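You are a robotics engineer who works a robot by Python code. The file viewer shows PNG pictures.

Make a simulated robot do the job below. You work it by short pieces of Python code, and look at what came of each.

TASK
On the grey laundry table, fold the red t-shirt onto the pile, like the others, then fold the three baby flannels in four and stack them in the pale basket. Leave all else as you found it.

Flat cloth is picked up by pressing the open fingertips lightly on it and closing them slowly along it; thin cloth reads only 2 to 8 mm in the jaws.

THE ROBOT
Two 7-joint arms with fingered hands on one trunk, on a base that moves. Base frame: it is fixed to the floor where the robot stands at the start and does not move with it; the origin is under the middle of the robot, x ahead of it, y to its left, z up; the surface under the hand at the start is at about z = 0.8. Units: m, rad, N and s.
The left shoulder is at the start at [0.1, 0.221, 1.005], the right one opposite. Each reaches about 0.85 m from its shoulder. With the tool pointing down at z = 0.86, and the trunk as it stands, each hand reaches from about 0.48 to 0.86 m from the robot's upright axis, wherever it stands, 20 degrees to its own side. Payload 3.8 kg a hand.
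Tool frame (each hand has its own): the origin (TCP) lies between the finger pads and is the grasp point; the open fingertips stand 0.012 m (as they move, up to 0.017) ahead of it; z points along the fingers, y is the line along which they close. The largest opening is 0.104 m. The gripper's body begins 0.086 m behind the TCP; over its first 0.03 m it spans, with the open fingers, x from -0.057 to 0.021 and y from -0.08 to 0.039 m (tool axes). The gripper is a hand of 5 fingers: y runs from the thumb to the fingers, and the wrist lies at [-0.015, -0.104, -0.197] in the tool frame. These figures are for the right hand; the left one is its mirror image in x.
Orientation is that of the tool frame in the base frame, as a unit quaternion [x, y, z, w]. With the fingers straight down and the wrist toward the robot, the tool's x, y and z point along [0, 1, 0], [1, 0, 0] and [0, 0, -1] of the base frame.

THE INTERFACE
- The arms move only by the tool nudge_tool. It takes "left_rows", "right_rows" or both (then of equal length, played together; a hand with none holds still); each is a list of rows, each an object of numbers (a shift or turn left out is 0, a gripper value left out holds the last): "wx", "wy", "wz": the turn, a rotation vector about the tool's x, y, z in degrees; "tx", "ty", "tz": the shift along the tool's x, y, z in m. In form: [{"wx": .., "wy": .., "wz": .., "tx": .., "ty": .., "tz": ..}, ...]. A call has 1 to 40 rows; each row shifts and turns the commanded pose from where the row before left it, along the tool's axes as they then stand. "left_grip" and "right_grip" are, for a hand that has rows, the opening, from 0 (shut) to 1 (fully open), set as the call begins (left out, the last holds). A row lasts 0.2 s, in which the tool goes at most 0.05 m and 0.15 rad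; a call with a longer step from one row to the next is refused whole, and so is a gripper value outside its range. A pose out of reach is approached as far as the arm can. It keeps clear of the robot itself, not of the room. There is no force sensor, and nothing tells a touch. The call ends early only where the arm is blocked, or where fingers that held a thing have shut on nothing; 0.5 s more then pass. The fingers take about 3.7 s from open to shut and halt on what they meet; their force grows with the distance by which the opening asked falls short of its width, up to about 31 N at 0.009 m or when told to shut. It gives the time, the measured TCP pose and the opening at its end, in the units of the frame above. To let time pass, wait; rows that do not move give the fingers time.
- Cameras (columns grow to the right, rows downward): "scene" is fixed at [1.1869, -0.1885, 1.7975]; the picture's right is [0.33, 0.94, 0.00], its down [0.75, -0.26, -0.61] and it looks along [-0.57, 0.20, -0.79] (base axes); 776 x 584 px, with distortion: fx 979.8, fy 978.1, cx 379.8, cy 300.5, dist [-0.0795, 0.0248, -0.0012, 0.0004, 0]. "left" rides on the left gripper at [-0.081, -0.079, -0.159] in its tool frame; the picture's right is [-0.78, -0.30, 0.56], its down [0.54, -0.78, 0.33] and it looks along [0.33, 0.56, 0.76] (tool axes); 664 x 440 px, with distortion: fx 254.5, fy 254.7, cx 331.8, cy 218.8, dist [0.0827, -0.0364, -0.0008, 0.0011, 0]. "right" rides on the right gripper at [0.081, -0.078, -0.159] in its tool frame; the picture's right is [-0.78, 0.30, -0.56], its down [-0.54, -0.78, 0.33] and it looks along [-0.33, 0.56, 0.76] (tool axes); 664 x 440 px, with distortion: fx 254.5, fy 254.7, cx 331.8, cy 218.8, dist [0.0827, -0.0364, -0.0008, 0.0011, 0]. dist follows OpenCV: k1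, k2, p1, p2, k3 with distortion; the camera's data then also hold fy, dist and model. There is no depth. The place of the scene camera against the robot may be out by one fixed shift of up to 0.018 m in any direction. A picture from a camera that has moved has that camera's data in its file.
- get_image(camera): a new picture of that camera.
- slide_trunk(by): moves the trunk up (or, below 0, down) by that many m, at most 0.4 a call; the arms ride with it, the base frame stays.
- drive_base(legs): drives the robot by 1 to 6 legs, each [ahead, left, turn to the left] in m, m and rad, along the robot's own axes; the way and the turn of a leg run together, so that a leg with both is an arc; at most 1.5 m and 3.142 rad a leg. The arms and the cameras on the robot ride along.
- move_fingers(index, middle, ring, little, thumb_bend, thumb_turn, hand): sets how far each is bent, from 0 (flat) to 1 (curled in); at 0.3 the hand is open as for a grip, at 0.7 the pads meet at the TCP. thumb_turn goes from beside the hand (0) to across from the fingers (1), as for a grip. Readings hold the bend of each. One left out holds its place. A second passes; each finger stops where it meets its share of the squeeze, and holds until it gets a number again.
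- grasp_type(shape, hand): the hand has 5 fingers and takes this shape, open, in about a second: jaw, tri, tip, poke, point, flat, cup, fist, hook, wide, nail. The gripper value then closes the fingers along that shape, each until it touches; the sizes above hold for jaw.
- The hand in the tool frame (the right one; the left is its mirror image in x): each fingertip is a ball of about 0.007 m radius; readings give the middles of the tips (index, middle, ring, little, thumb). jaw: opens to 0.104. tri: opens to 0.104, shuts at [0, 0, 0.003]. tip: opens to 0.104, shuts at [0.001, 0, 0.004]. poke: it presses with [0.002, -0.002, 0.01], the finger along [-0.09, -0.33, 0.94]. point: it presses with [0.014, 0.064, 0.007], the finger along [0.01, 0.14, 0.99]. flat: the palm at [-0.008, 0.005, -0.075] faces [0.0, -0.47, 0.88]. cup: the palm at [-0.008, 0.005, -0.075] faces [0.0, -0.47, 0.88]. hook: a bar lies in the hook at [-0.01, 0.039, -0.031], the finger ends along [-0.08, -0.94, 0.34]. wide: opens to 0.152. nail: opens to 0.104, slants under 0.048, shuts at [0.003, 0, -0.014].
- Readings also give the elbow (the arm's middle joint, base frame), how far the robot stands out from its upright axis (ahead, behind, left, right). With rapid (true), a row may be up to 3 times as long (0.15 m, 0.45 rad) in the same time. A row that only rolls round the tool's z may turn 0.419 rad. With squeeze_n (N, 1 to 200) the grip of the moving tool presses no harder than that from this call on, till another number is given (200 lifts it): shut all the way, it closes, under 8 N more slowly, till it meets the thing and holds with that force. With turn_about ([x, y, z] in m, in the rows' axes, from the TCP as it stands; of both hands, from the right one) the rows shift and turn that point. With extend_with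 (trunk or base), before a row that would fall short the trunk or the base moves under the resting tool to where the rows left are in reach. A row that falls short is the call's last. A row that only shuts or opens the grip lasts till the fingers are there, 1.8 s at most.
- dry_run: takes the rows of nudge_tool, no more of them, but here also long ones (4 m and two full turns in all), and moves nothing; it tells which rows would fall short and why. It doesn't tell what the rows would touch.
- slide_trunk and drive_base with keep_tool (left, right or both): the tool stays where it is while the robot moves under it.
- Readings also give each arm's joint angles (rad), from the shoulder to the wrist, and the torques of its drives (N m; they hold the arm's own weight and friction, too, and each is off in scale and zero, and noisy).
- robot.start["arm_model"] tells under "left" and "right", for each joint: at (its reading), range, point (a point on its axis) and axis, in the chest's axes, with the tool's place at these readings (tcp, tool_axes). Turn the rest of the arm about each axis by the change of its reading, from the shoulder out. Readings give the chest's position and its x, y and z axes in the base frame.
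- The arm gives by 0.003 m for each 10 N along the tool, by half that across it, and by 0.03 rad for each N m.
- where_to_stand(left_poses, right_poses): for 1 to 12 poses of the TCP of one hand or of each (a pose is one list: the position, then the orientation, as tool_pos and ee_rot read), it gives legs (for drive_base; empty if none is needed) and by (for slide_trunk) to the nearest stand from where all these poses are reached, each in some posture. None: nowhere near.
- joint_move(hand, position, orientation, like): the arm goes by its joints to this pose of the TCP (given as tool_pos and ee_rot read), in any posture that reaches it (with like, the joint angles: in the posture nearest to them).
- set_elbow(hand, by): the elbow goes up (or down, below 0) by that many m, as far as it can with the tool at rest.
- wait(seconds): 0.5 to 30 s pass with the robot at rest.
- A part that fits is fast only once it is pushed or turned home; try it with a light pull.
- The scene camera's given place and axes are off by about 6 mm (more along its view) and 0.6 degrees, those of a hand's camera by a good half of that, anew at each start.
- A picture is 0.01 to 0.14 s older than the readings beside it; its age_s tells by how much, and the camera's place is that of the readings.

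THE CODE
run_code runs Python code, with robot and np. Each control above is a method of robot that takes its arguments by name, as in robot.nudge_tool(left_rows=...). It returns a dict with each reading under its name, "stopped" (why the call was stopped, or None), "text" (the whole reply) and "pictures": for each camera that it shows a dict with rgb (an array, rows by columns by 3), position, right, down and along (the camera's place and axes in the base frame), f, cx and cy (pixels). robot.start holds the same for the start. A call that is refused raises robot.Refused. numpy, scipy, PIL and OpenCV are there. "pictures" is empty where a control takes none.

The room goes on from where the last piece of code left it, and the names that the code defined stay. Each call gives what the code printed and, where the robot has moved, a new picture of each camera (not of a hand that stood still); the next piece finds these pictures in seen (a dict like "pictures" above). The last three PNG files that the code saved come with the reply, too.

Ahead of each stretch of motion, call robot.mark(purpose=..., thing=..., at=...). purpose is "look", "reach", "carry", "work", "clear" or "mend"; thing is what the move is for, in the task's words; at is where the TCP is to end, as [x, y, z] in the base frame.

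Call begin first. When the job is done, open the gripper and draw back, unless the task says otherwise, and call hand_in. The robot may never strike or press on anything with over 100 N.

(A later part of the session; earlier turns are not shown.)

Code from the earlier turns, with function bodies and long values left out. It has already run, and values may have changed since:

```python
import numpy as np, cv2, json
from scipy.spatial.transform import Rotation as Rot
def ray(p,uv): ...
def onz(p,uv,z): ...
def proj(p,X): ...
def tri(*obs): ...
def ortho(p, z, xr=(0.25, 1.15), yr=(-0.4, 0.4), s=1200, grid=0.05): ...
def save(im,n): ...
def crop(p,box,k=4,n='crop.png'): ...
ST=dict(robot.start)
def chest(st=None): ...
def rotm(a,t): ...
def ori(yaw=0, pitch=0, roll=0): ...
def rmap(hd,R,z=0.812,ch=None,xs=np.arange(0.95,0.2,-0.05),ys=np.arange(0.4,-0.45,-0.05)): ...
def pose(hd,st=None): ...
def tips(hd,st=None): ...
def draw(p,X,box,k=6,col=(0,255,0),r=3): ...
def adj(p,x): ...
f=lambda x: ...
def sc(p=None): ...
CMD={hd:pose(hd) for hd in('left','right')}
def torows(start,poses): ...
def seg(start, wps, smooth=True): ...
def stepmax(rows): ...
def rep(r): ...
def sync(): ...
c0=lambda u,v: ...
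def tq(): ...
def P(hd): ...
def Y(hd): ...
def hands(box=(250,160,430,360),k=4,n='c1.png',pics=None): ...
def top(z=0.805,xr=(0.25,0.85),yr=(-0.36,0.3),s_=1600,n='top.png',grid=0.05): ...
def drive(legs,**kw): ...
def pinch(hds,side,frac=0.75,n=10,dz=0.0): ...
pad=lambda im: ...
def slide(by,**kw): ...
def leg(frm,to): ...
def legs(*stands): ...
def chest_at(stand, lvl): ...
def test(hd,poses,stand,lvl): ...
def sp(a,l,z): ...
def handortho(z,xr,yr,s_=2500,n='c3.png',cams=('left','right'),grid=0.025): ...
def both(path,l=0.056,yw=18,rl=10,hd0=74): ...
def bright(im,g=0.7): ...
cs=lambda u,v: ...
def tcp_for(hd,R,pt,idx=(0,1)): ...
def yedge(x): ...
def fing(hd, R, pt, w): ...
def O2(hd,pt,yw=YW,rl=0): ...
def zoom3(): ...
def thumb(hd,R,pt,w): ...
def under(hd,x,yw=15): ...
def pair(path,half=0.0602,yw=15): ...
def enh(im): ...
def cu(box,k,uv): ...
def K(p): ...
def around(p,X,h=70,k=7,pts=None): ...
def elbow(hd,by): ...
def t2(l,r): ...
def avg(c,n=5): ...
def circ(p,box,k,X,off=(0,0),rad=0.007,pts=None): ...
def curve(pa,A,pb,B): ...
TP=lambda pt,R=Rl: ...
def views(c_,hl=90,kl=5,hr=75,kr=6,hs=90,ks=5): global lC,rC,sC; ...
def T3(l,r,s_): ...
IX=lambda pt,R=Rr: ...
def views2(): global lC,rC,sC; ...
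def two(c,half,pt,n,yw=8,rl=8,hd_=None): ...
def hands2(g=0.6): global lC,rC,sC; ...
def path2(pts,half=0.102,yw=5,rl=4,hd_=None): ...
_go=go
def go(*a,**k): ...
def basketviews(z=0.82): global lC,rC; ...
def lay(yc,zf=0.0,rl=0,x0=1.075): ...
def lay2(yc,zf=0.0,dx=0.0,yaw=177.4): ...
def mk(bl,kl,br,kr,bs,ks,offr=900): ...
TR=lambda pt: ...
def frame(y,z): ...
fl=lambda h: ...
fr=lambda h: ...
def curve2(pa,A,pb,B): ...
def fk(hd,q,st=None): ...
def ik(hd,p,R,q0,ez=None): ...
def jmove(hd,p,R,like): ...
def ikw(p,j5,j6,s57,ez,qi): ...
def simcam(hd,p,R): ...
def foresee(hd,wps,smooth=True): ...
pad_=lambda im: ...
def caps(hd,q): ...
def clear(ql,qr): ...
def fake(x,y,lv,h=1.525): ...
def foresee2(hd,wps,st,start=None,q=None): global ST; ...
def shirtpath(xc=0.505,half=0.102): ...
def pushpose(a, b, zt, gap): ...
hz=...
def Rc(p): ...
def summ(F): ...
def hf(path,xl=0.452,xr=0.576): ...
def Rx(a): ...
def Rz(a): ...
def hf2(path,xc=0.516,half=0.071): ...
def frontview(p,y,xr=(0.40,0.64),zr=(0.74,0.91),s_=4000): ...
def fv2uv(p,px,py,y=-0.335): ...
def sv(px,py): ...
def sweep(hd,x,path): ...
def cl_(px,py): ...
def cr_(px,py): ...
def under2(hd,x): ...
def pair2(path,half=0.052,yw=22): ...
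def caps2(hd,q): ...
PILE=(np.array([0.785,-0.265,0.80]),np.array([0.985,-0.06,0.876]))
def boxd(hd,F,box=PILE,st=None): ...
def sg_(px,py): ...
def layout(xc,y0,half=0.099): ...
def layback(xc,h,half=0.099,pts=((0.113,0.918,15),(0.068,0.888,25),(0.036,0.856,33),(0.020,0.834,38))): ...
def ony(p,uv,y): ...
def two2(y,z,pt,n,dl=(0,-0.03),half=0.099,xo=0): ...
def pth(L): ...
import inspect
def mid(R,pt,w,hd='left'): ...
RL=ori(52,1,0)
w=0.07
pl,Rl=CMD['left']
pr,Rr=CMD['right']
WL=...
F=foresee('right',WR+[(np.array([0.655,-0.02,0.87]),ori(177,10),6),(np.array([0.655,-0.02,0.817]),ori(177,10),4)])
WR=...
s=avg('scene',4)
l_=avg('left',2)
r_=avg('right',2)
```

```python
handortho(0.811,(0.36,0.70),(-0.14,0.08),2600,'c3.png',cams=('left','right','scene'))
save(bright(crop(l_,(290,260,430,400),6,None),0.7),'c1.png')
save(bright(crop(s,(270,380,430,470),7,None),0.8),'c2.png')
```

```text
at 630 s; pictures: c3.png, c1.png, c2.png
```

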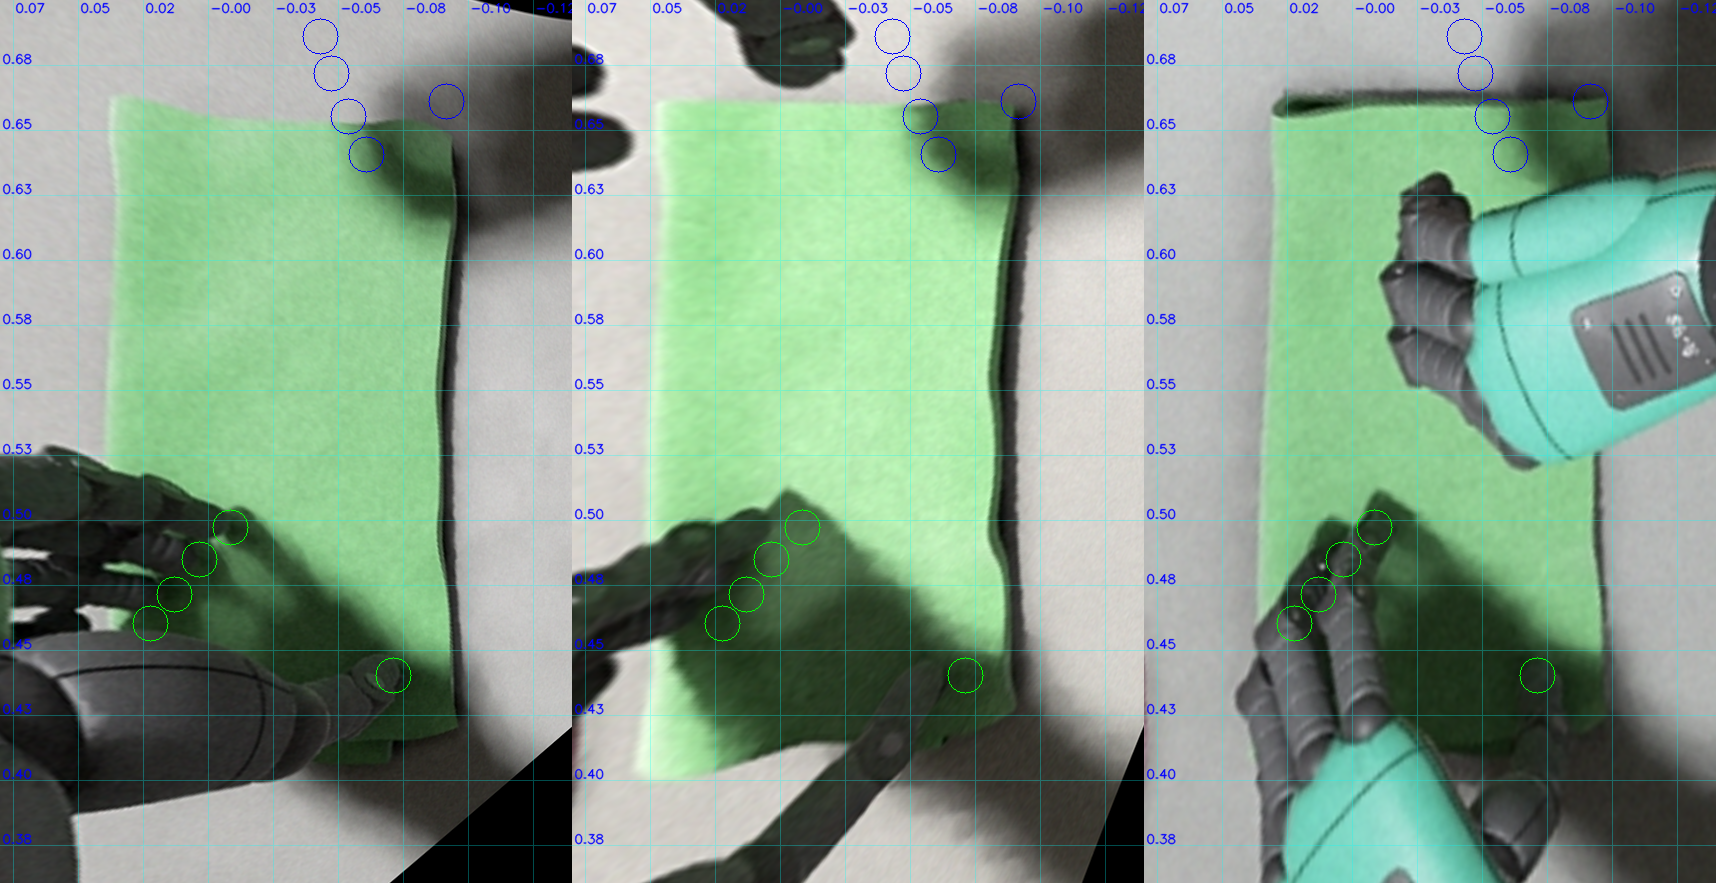

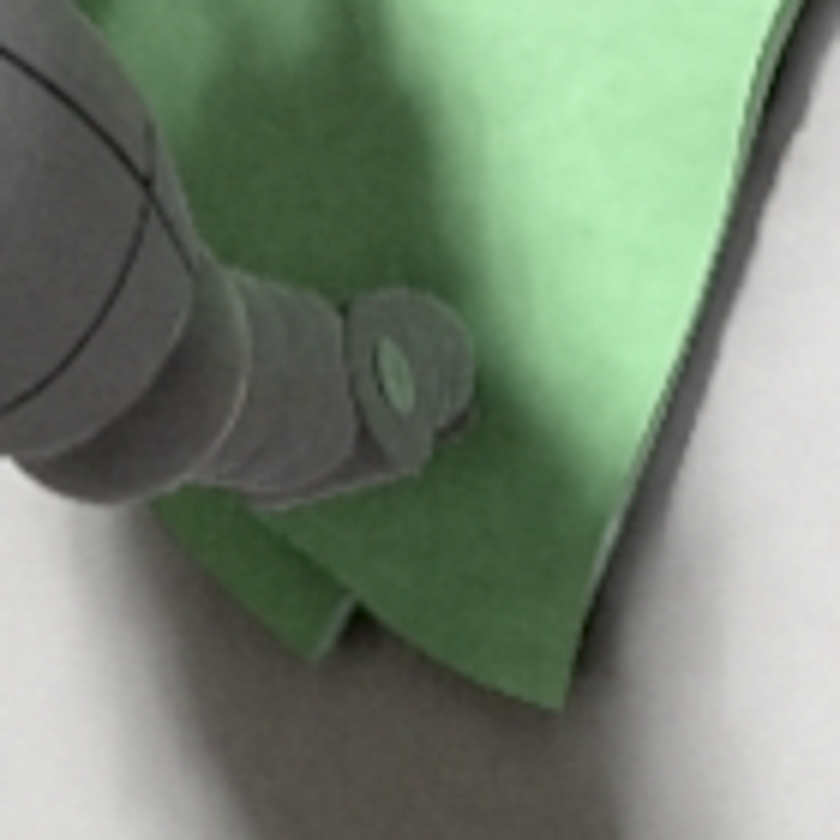

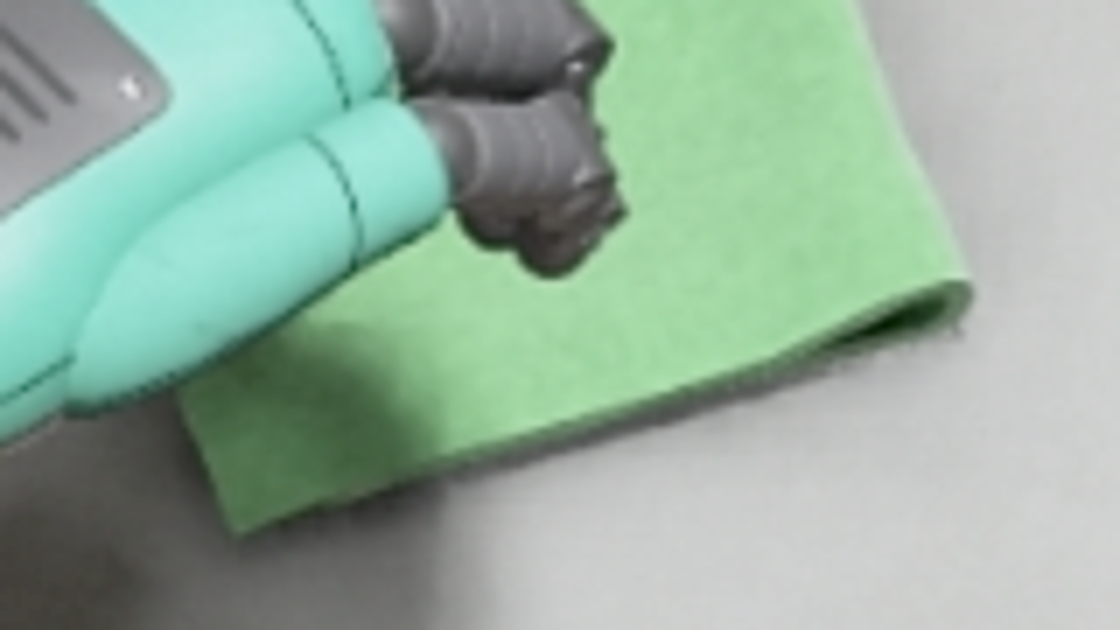

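```python
bx,by,bh=ST['robot x, y, heading']
print(ST['chest position'],fake(bx,by,0.17,bh)['chest position'])
def carried(hd,x,y,h=1.525):
    d=h-bh; Rm=Rot.from_euler('z',d).as_matrix(); p,R=CMD[hd]
    return (Rm@(p-[bx,by,0])+[x,y,0],Rm@R)
for x,y in [(0.60,-0.54),(0.66,-0.54),(0.72,-0.54),(0.72,-0.525),(0.76,-0.525),(0.72,-0.58)]:
    st=fake(x,y,0.17); s0=carried('right',x,y)
    W=[(np.array([0.67,-0.02,0.89]),ori(179,10),12),(np.array([0.655,-0.028,0.817]),ori(179,10),4)]
    F=foresee2('right',W,st,s0)
    W2=W+[(np.array([0.62,-0.02,0.93]),ori(170,10),4),(np.array([0.60,0.0,1.06]),ori(155,10),4),(np.array([0.8,0.04,1.14]),ori(120,10),6),(np.array([1.02,0.06,1.14]),ori(87,10),6),(np.array([1.02,0.06,1.07]),ori(87,10),3),(np.array([1.02,0.195,0.96]),ori(87,10),6),(np.array([1.02,0.07,0.855]),ori(87,25),6)]
    F2=foresee2('right',W2,st,s0)
    print(x,y,np.round(s0[0],3),summ(F),boxd('right',F,PILE,st),np.round(F[-1,4:],2)); print('    ',summ(F2[len(F):]),boxd('right',F2,PILE,st),np.round(F2[-1,4:],2))
```

```text
[0.5271, -0.6881, 1.2038] [np.float64(0.5264482784300085), np.float64(-0.6828989706998996), np.float64(1.2018)]
0.6 -0.54 [0.732 0.066 0.9  ] ez 1.043 err 0.000 q4max 1.70 q6 -1.16..-0.58 q1 0.90..1.09 0.059 [ 0.99  0.51 -1.12  1.25  1.76 -1.06 -1.21]
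     ez 1.046 err 0.000 q4max 1.67 q6 -1.20..-0.38 q1 0.62..1.48 0.057 [ 0.62  1.06 -0.78  1.48  0.43 -0.38  0.82]
0.66 -0.54 [0.792 0.066 0.9  ] ez 1.040 err 0.000 q4max 1.70 q6 -1.10..-0.60 q1 0.90..1.12 0.059 [ 1.02  0.38 -1.16  1.2   1.7  -1.01 -1.12]
     ez 1.043 err 0.000 q4max 1.70 q6 -1.25..-0.51 q1 0.69..1.51 0.057 [ 0.69  1.03 -0.9   1.59  0.21 -0.51  1.07]
0.72 -0.54 [0.852 0.066 0.9  ] ez 1.040 err 0.000 q4max 1.70 q6 -1.06..-0.63 q1 0.89..1.14 0.059 [ 1.04  0.24 -1.19  1.11  1.64 -0.97 -1.06]
     ez 1.043 err 0.000 q4max 1.74 q6 -1.32..-0.65 q1 0.77..1.54 0.057 [ 0.77  0.97 -1.03  1.66  0.09 -0.65  1.21]
0.72 -0.525 [0.852 0.081 0.9  ] ez 1.037 err 0.000 q4max 1.72 q6 -1.04..-0.63 q1 0.89..1.13 0.059 [ 1.03  0.28 -1.21  1.21  1.62 -0.95 -1.01]
     ez 1.040 err 0.000 q4max 1.81 q6 -1.34..-0.67 q1 0.75..1.52 0.057 [ 0.75  1.01 -1.03  1.73  0.06 -0.67  1.25]
0.76 -0.525 [0.892 0.081 0.9  ] ez 1.037 err 0.000 q4max 1.71 q6 -1.02..-0.65 q1 0.89..1.14 0.059 [ 1.04  0.17 -1.22  1.12  1.59 -0.93 -0.98]
     ez 1.041 err 0.000 q4max 1.84 q6 -1.39..-0.76 q1 0.80..1.54 0.057 [ 0.8   0.95 -1.11  1.75  0.02 -0.76  1.3 ]
0.72 -0.58 [0.852 0.026 0.9  ] ez 1.049 err 0.000 q4max 1.67 q6 -1.12..-0.62 q1 0.91..1.19 0.059 [ 1.1   0.09 -1.13  0.81  1.69 -1.04 -1.23]
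     ez 1.053 err 0.000 q4max 1.55 q6 -1.27..-0.60 q1 0.83..1.58 0.057 [ 0.83  0.85 -1.02  1.49  0.16 -0.61  1.08]
at 630 s; pictures: none, as the robot has not moved
```

```python
BX,BY=0.68,-0.535
def pre(p,R,x,y,h=1.525):
    bx,by,bh=ST['robot x, y, heading']; Rm=Rot.from_euler('z',bh-h).as_matrix()
    return (Rm@(np.array(p)-[x,y,0])+[bx,by,0],Rm@R)
pR,RR=pre([0.668,-0.028,0.875],ori(179,10),BX,BY)
pL,RLp=pre([0.40,-0.03,0.93],ori(70,18),BX,BY)
pl,Rl=CMD['left']
WL=[(pl+[-0.012,-0.012,0.03],Rl,2),(pL,RLp,10)]
WR=[((CMD['right'][0]+pR)/2+[0,-0.01,0.015],ori(147,16),6),(pR,RR,6)]
FL=foresee('left',WL); FR=foresee('right',WR)
print(pL,pR); print(summ(FL),summ(FR),boxd('right',FR), min(clear(a[4:],b[4:]) for a,b in zip(FL,FR)))
go(left=WL,right=WR,dry=True);
```

```text
[ 0.243 -0.178  0.93 ] [ 0.511 -0.175  0.875]
ez 1.058 err 0.000 q4max 2.10 q6 -0.93..-0.41 q1 0.58..1.06 ez 1.054 err 0.000 q4max 1.68 q6 -1.06..-0.60 q1 0.90..1.09 0.112 0.10984712781844364
{'left_rows': array([0.037, 0.044]), 'right_rows': array([0.017, 0.096])}
every row is in reach
left fingertips at the last pose, as now bent (base frame): [[0.262, -0.144, 0.939], [0.247, -0.137, 0.941], [0.231, -0.133, 0.943], [0.216, -0.131, 0.956], [0.23, -0.217, 0.914]]
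right fingertips at the last pose, as now bent (base frame): [[0.491, -0.182, 0.875], [0.492, -0.165, 0.876], [0.491, -0.148, 0.879], [0.492, -0.134, 0.891], [0.53, -0.176, 0.869]]
at 630 s; pictures: scene
```

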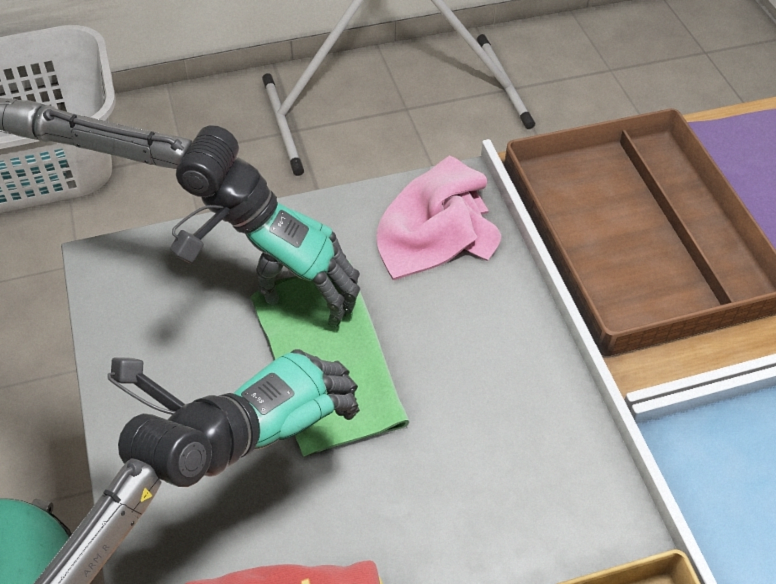

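```python
robot.mark(purpose='reach',thing='green flannel (right end of the strip)',at=[0.655,-0.03,0.818])
r=go(left=WL,right=WR,lg=0.30,rg=0.33)
ql,qr=np.array(ST['left_joint angles']),np.array(ST['right_joint angles'])
print(ql,qr,[ (k,ST[k]) for k in ST if 'elbow' in k])
bx,by,bh=ST['robot x, y, heading']
lv=[]
for t in np.linspace(0,1,6):
    st=fake(bx+(BX-bx)*t,by+(BY-by)*t,0.17); lv.append(boxd('right',np.array([np.r_[0,0,0,0,qr]]),PILE,st))
print(lv)
if min(lv)>0.03 and not r['stopped']:
    drive(legs((BX,BY,1.525)))
    print(P('left'),P('right'))
    handortho(0.811,(0.36,0.72),(-0.14,0.08),2600,'c3.png',cams=('left','right','scene'))
```

```text
t 633.2 stopped None base [0.5264, -0.6816, 1.531]
  left [ 0.243 -0.179  0.93 ] dev mm [-0.9 -1.   0.2] deg [ 0.1 -0.3 -0.1] w 0.0313 [0.58, 0.58, 0.58, 0.58, 0.57, 1.0]
  right [ 0.511 -0.176  0.875] dev mm [-0.3 -1.4  0.5] deg [ 0.   0.1 -0.1] w 0.0355 [0.57, 0.57, 0.57, 0.57, 0.56, 1.0]
[ 0.531  1.555 -0.794  2.105  0.777 -0.394  0.719] [ 1.122  0.431 -1.203  1.323  1.731 -1.028 -0.988] [('left_elbow', [0.018, -0.5979, 1.186]), ('right_elbow', [0.856, -0.418, 1.0678])]
[0.14, 0.136, 0.126, 0.115, 0.104, 0.093]
t 635.3 stopped None base [0.673, -0.5272, 1.525]
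  left [ 0.393 -0.026  0.931] dev mm [0. 0. 0.] deg [0. 0. 0.] w 0.0313 [0.58, 0.58, 0.58, 0.58, 0.57, 1.0]
  right [ 0.661 -0.025  0.876] dev mm [0. 0. 0.] deg [0. 0. 0.] w 0.0355 [0.57, 0.57, 0.57, 0.57, 0.56, 1.0]
[ 0.393 -0.026  0.931] [ 0.661 -0.025  0.876]
at 635 s; pictures: scene, right, left, c3.png
```

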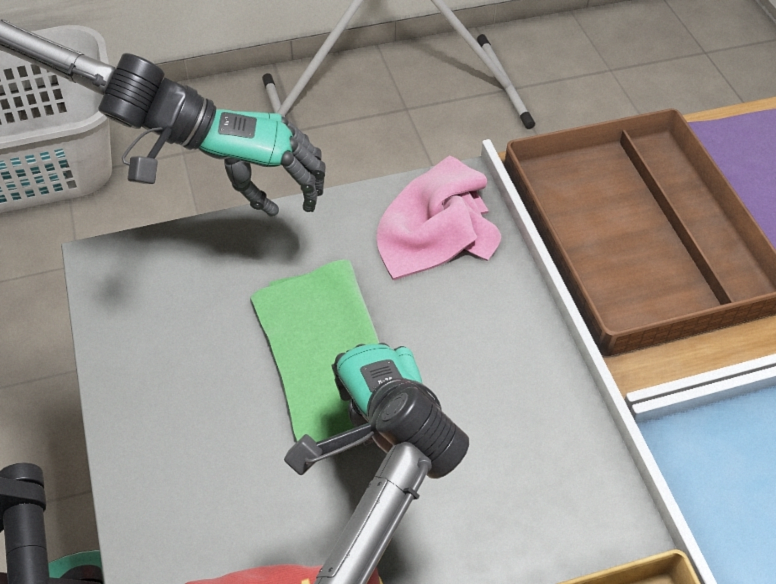

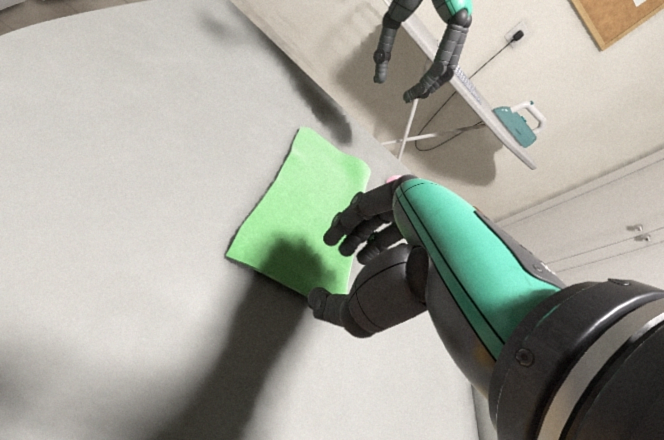

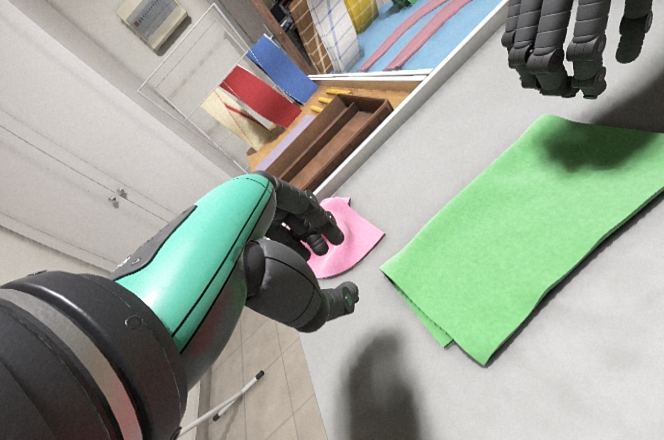

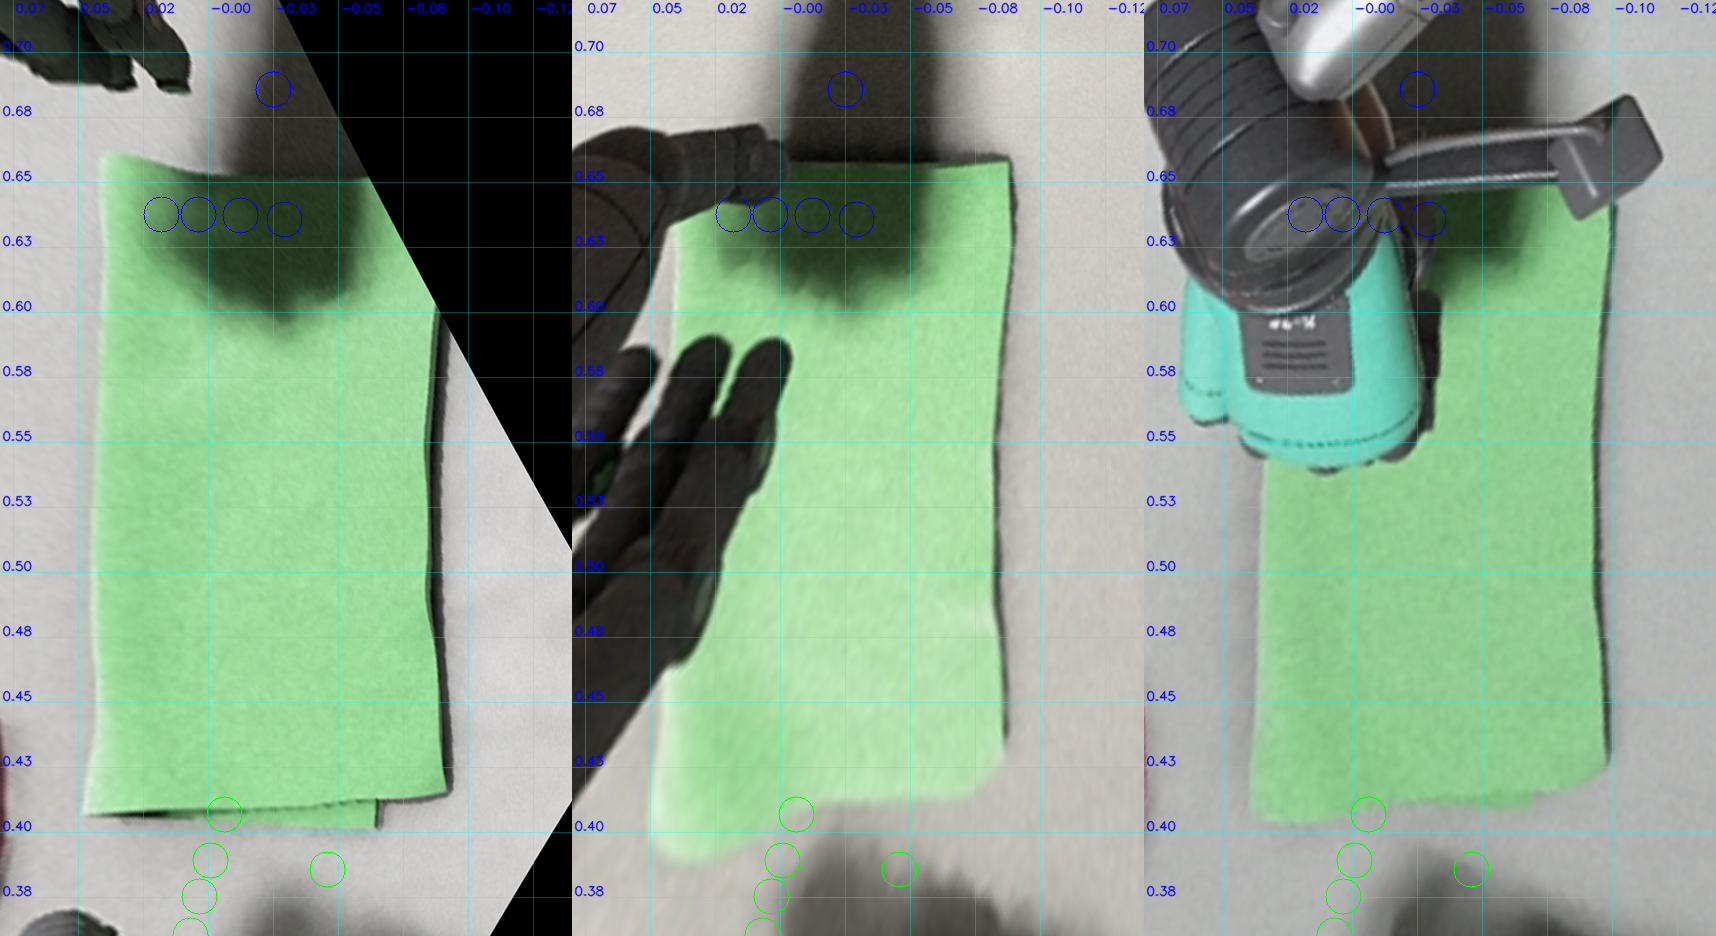

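```python
Rg=ori(179.5,10)
pg=thumb('right',Rg,(0.667,-0.028,0.8107),0.0355); print(pg)
W=[(pg+[0.002,0,0.018],Rg,3),(pg,Rg,3)]
F=foresee('right',W); print(summ(F),boxd('right',F))
r=go(right=W)
print(tips('right'))
hz(bl=(500,20,664,200),br=(214,190,378,370))
```

```text
[ 0.643 -0.028  0.818]
ez 1.047 err 0.000 q4max 1.29 q6 -1.01..-0.97 q1 1.05..1.10 0.067
t 636.7 stopped None base [0.6729, -0.5273, 1.523]
  left [ 0.394 -0.025  0.931] dev mm [ 0.9  1.1 -0.3] deg [-0.  0.  0.] w 0.0313 [0.58, 0.58, 0.58, 0.58, 0.57, 1.0]
  right [ 0.645 -0.027  0.819] dev mm [1.6 0.9 0.9] deg [-0.1  0.1  0.1] w 0.0357 [0.57, 0.57, 0.57, 0.57, 0.56, 1.0]
[[ 0.62  -0.032  0.819]
 [ 0.621 -0.015  0.821]
 [ 0.621  0.001  0.823]
 [ 0.621  0.015  0.835]
 [ 0.67  -0.027  0.812]]
at 637 s; pictures: scene, right, c1.png
```

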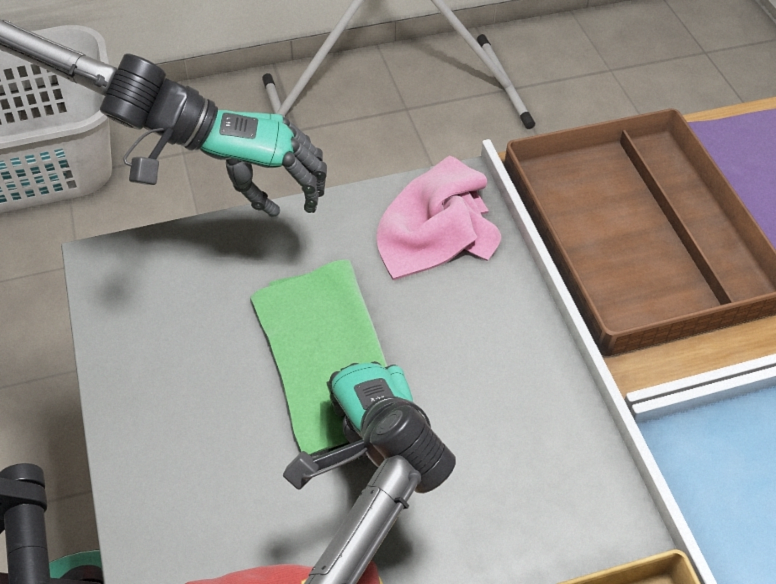

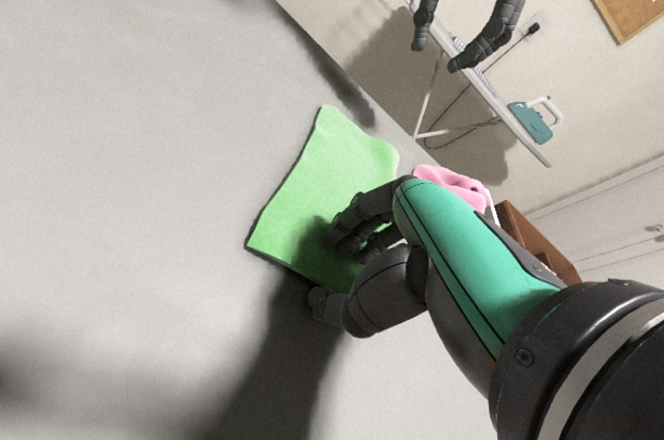

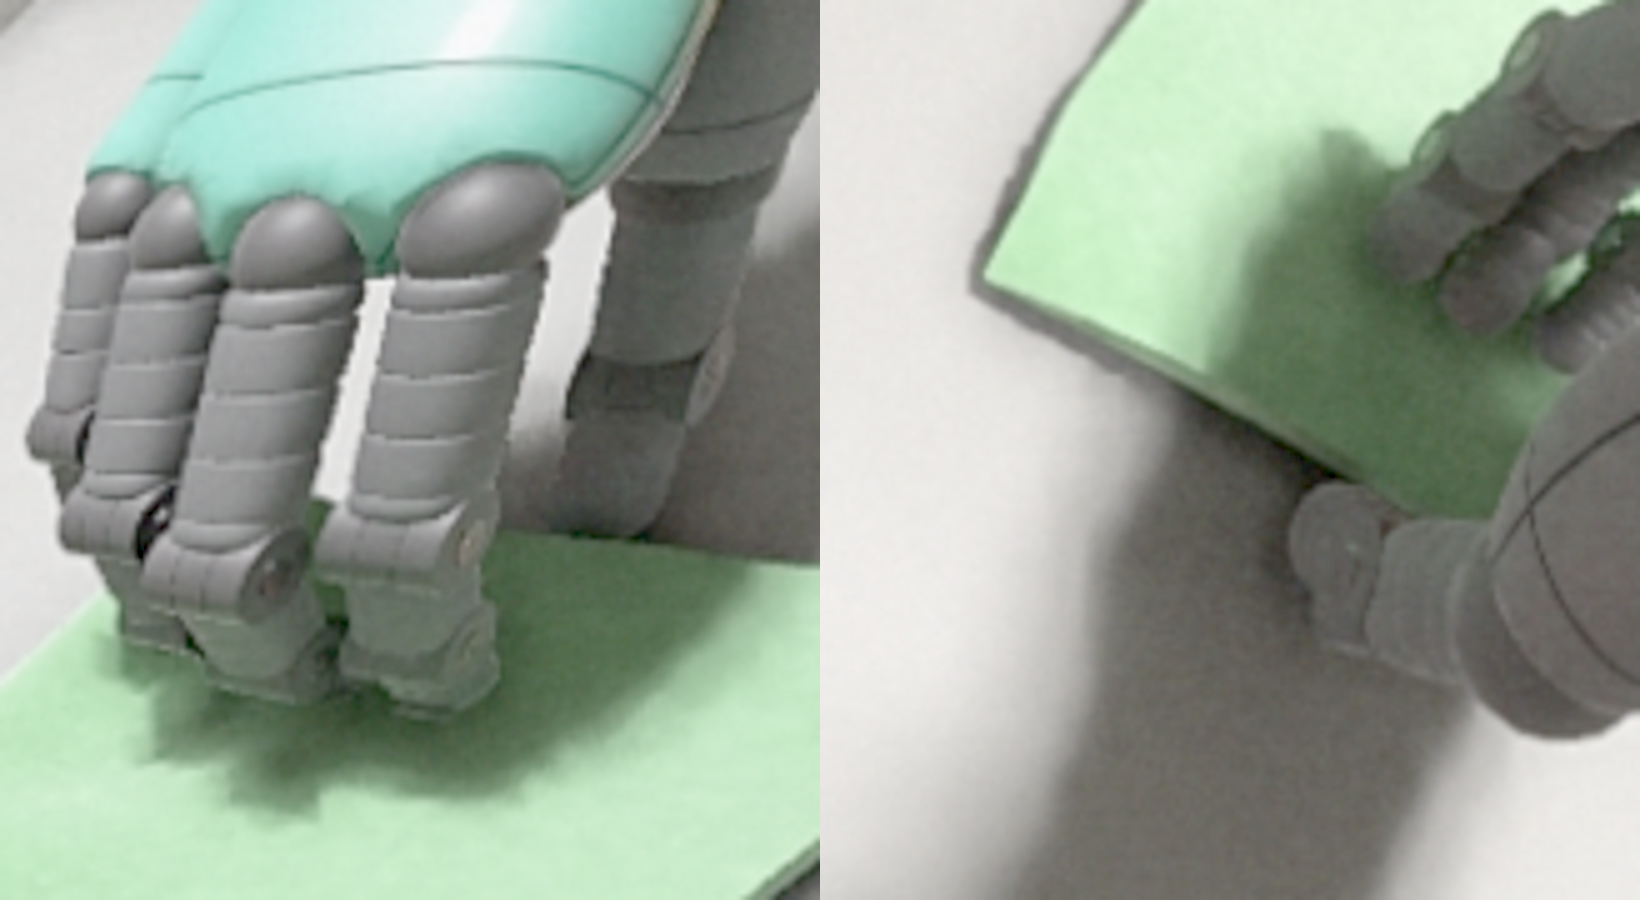

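```python
p0=CMD['right'][0].copy()
r=go(right=[(p0+[-0.002,0,-0.0022],None,1),(p0+[-0.010,0,-0.0028],None,4),(p0+[-0.010,0,-0.0028],None,4)],rg=0,smooth=False)
print(tips('right'))
hz(bl=(500,20,664,200),br=(214,190,378,370))
```

```text
t 638.9 stopped None base [0.6729, -0.5273, 1.523]
  left [ 0.393 -0.026  0.931] dev mm [ 0.7  0.4 -0.2] deg [-0.  0.  0.] w 0.0313 [0.58, 0.58, 0.58, 0.58, 0.57, 1.0]
  right [ 0.632 -0.027  0.819] dev mm [-0.7  1.   3.4] deg [0.1 0.3 0.2] w 0.0004 [0.7, 0.71, 0.72, 0.72, 0.65, 1.0]
[[ 0.63  -0.032  0.815]
 [ 0.627 -0.016  0.817]
 [ 0.632  0.001  0.818]
 [ 0.634  0.016  0.83 ]
 [ 0.647 -0.029  0.813]]
at 639 s; pictures: scene, right, c1.png
```

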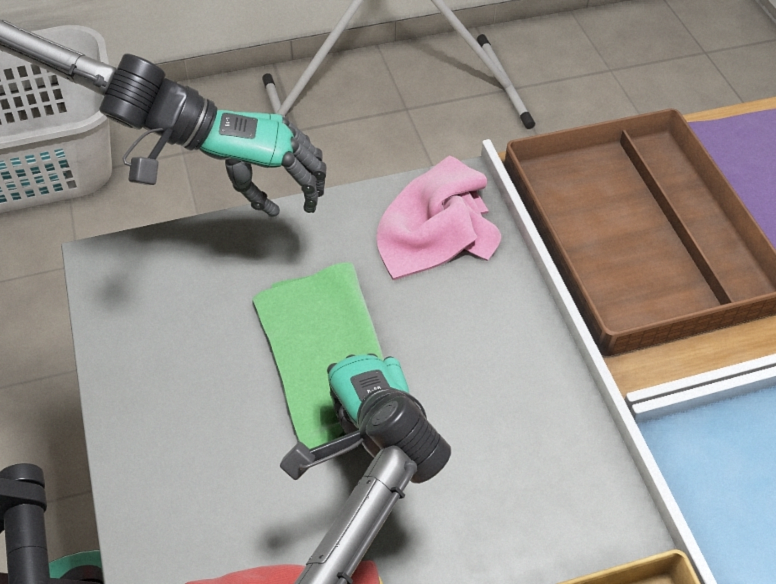

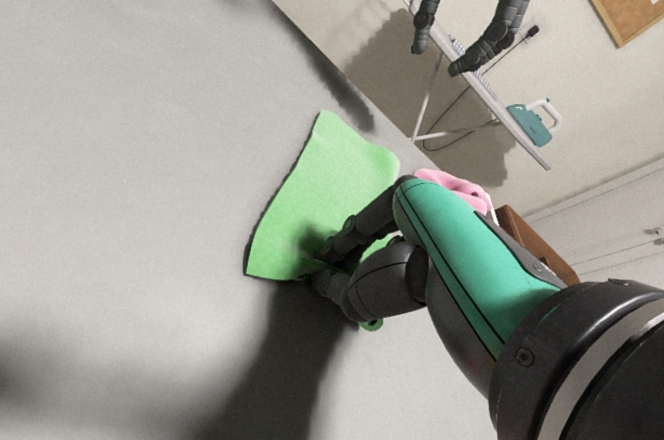

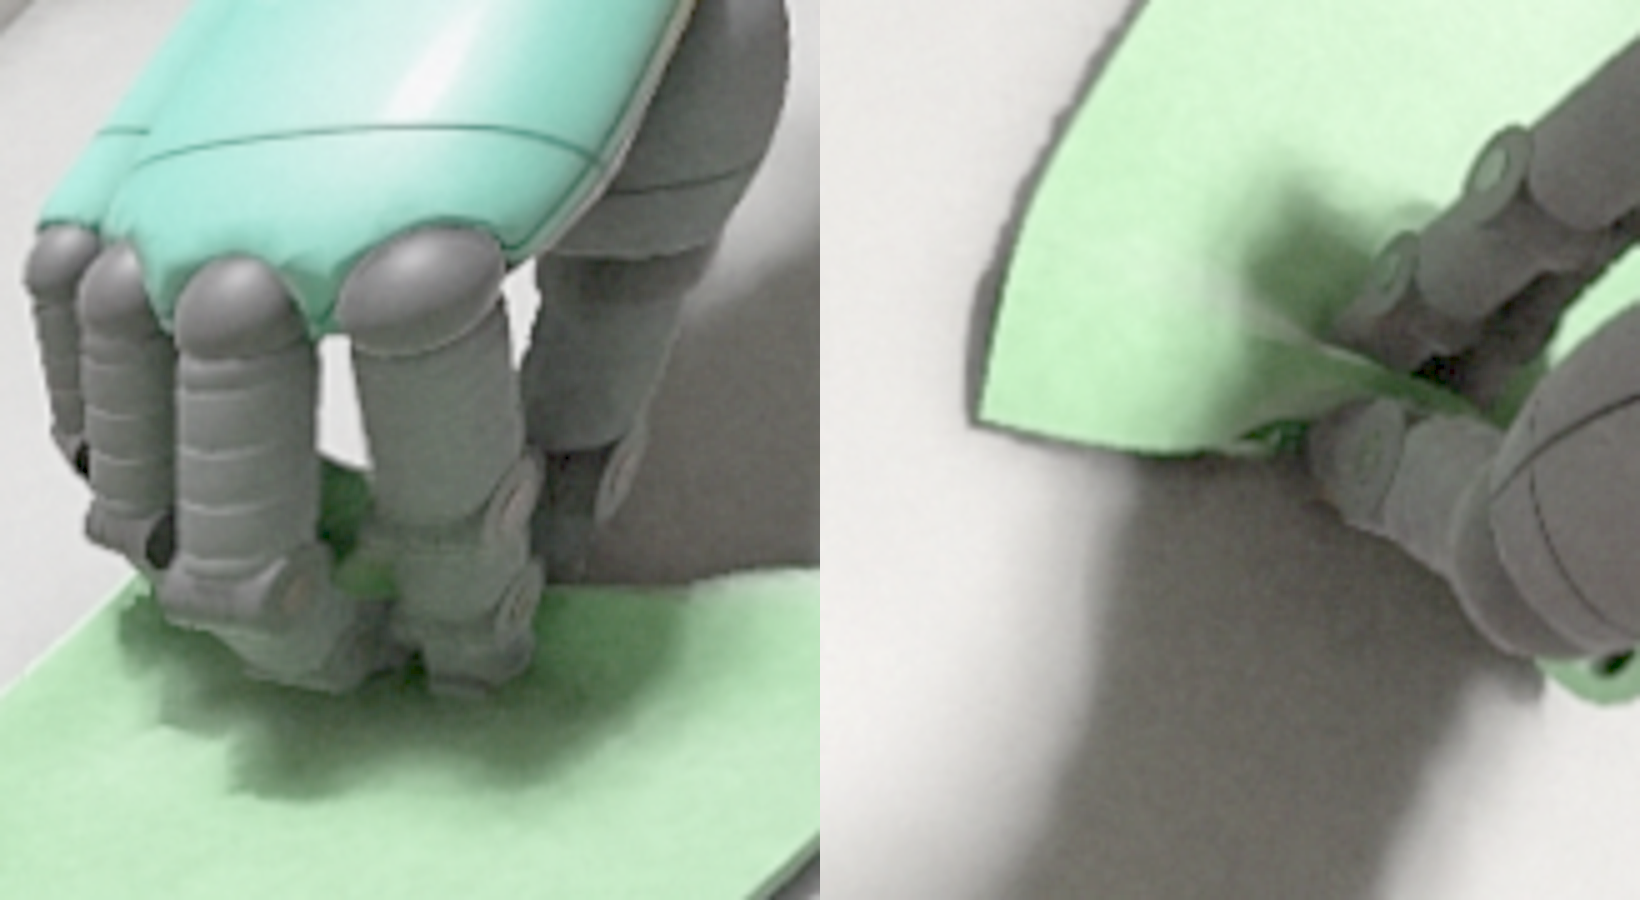

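```python
robot.mark(purpose='carry',thing='green flannel',at=[1.01,0.06,1.13])
p0=CMD['right'][0].copy()
r=go(right=[(p0+[-0.002,0,0.012],None,2),(p0+[-0.012,0,0.055],None,4)])
print(tips('right'))
hz(bl=(480,0,664,200),br=(214,190,398,390))
```

```text
t 640.8 stopped None base [0.6729, -0.5273, 1.523]
  left [ 0.393 -0.025  0.931] dev mm [ 0.8  0.9 -0.4] deg [-0.  0.  0.] w 0.0313 [0.58, 0.58, 0.58, 0.58, 0.57, 1.0]
  right [ 0.622 -0.027  0.87 ] dev mm [ 1.3  1.1 -0.3] deg [-0.   0.1  0.3] w 0.0 [0.7, 0.71, 0.72, 0.72, 0.67, 1.0]
[[ 0.619 -0.033  0.867]
 [ 0.619 -0.02   0.867]
 [ 0.622  0.001  0.869]
 [ 0.624  0.016  0.882]
 [ 0.633 -0.029  0.865]]
at 641 s; pictures: scene, right, c1.png
```

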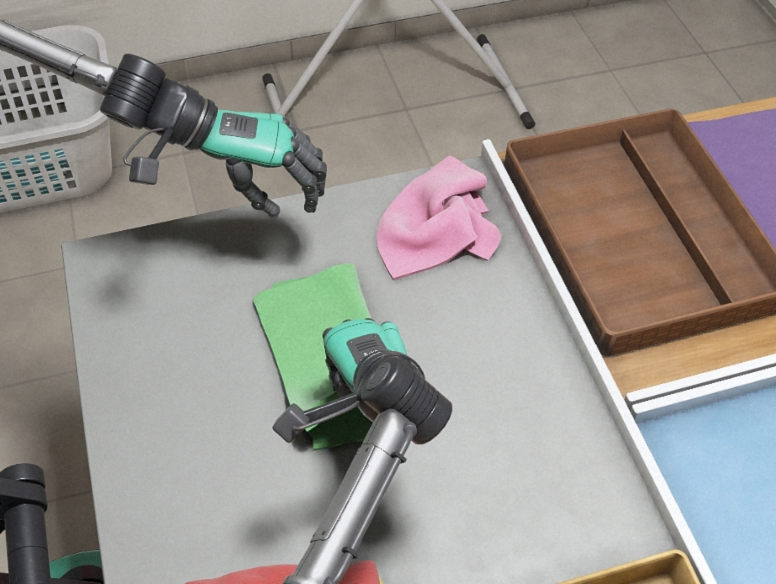

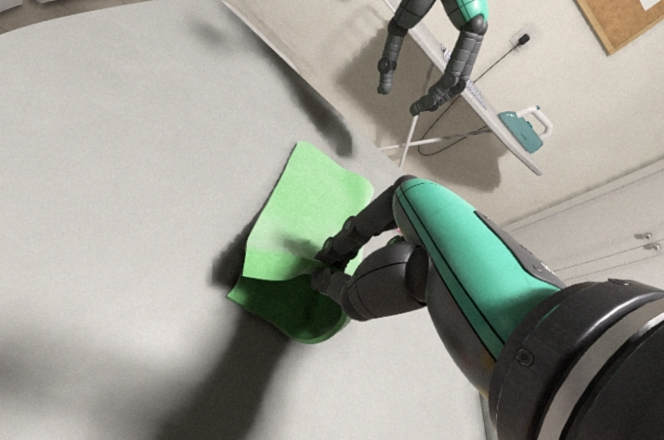

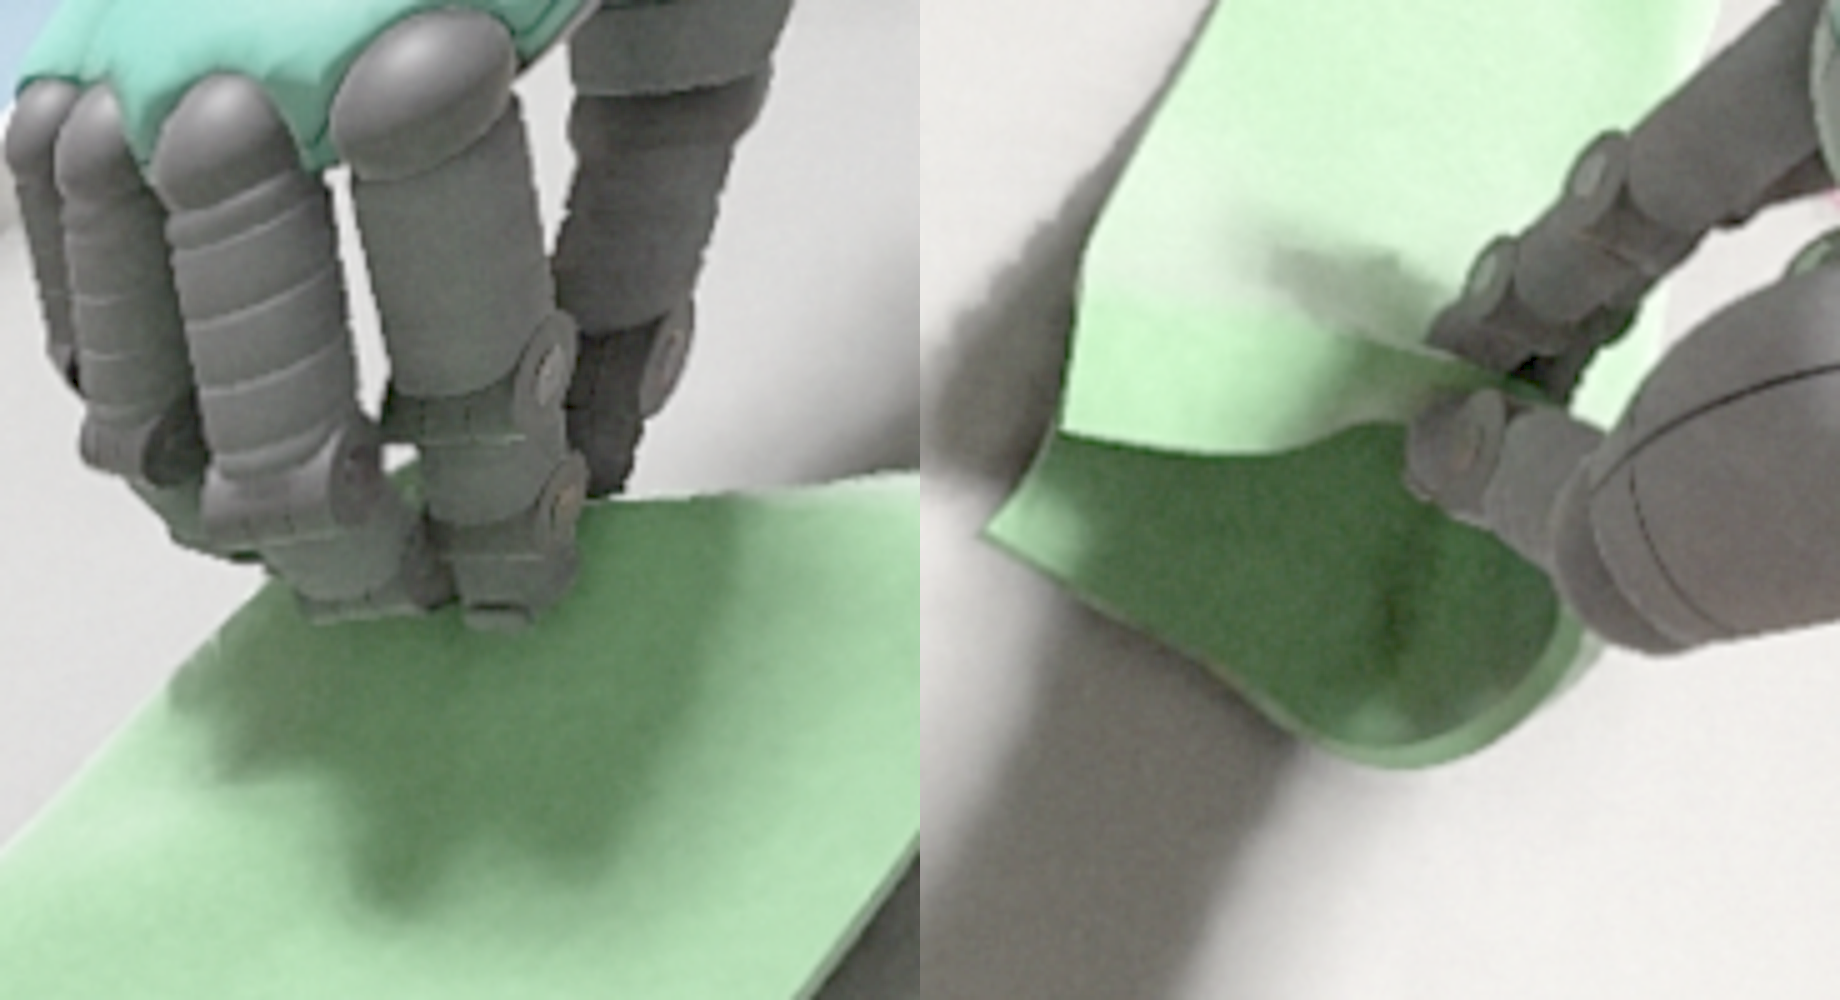

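```python
robot.mark(purpose='mend',thing='green flannel (only one layer caught)',at=[0.645,-0.028,0.835])
r=go(right=[(np.array([0.633,-0.028,0.833]),None,4)])
r=go(right=[(np.array([0.638,-0.028,0.835]),None,4),(np.array([0.646,-0.028,0.839]),None,4)],rg=0.40,smooth=False)
print(tips('right'))
hz(bl=(480,0,664,200),br=(214,190,398,390))
handortho(0.809,(0.36,0.72),(-0.14,0.08),2600,'c3.png',cams=('left','right','scene'))
```

```text
t 642.1 stopped None base [0.6729, -0.5273, 1.523]
  left [ 0.394 -0.025  0.93 ] dev mm [ 1.   1.  -0.6] deg [-0.  0.  0.] w 0.0313 [0.58, 0.58, 0.58, 0.58, 0.57, 1.0]
  right [ 0.634 -0.027  0.832] dev mm [ 1.3  0.7 -0.6] deg [-0.1  0.1  0.3] w 0.0 [0.7, 0.71, 0.72, 0.72, 0.67, 1.0]
t 644.1 stopped None base [0.6729, -0.5273, 1.523]
  left [ 0.394 -0.025  0.93 ] dev mm [ 0.9  0.9 -0.6] deg [-0.  0.  0.] w 0.0313 [0.58, 0.58, 0.58, 0.58, 0.57, 1.0]
  right [ 0.647 -0.027  0.838] dev mm [ 1.   1.2 -0.7] deg [-0.1  0.1  0.1] w 0.0413 [0.54, 0.54, 0.54, 0.54, 0.55, 1.0]
[[ 0.618 -0.033  0.839]
 [ 0.619 -0.016  0.84 ]
 [ 0.619  0.001  0.843]
 [ 0.62   0.016  0.855]
 [ 0.675 -0.026  0.83 ]]
at 644 s; pictures: scene, right, c1.png, c3.png
```

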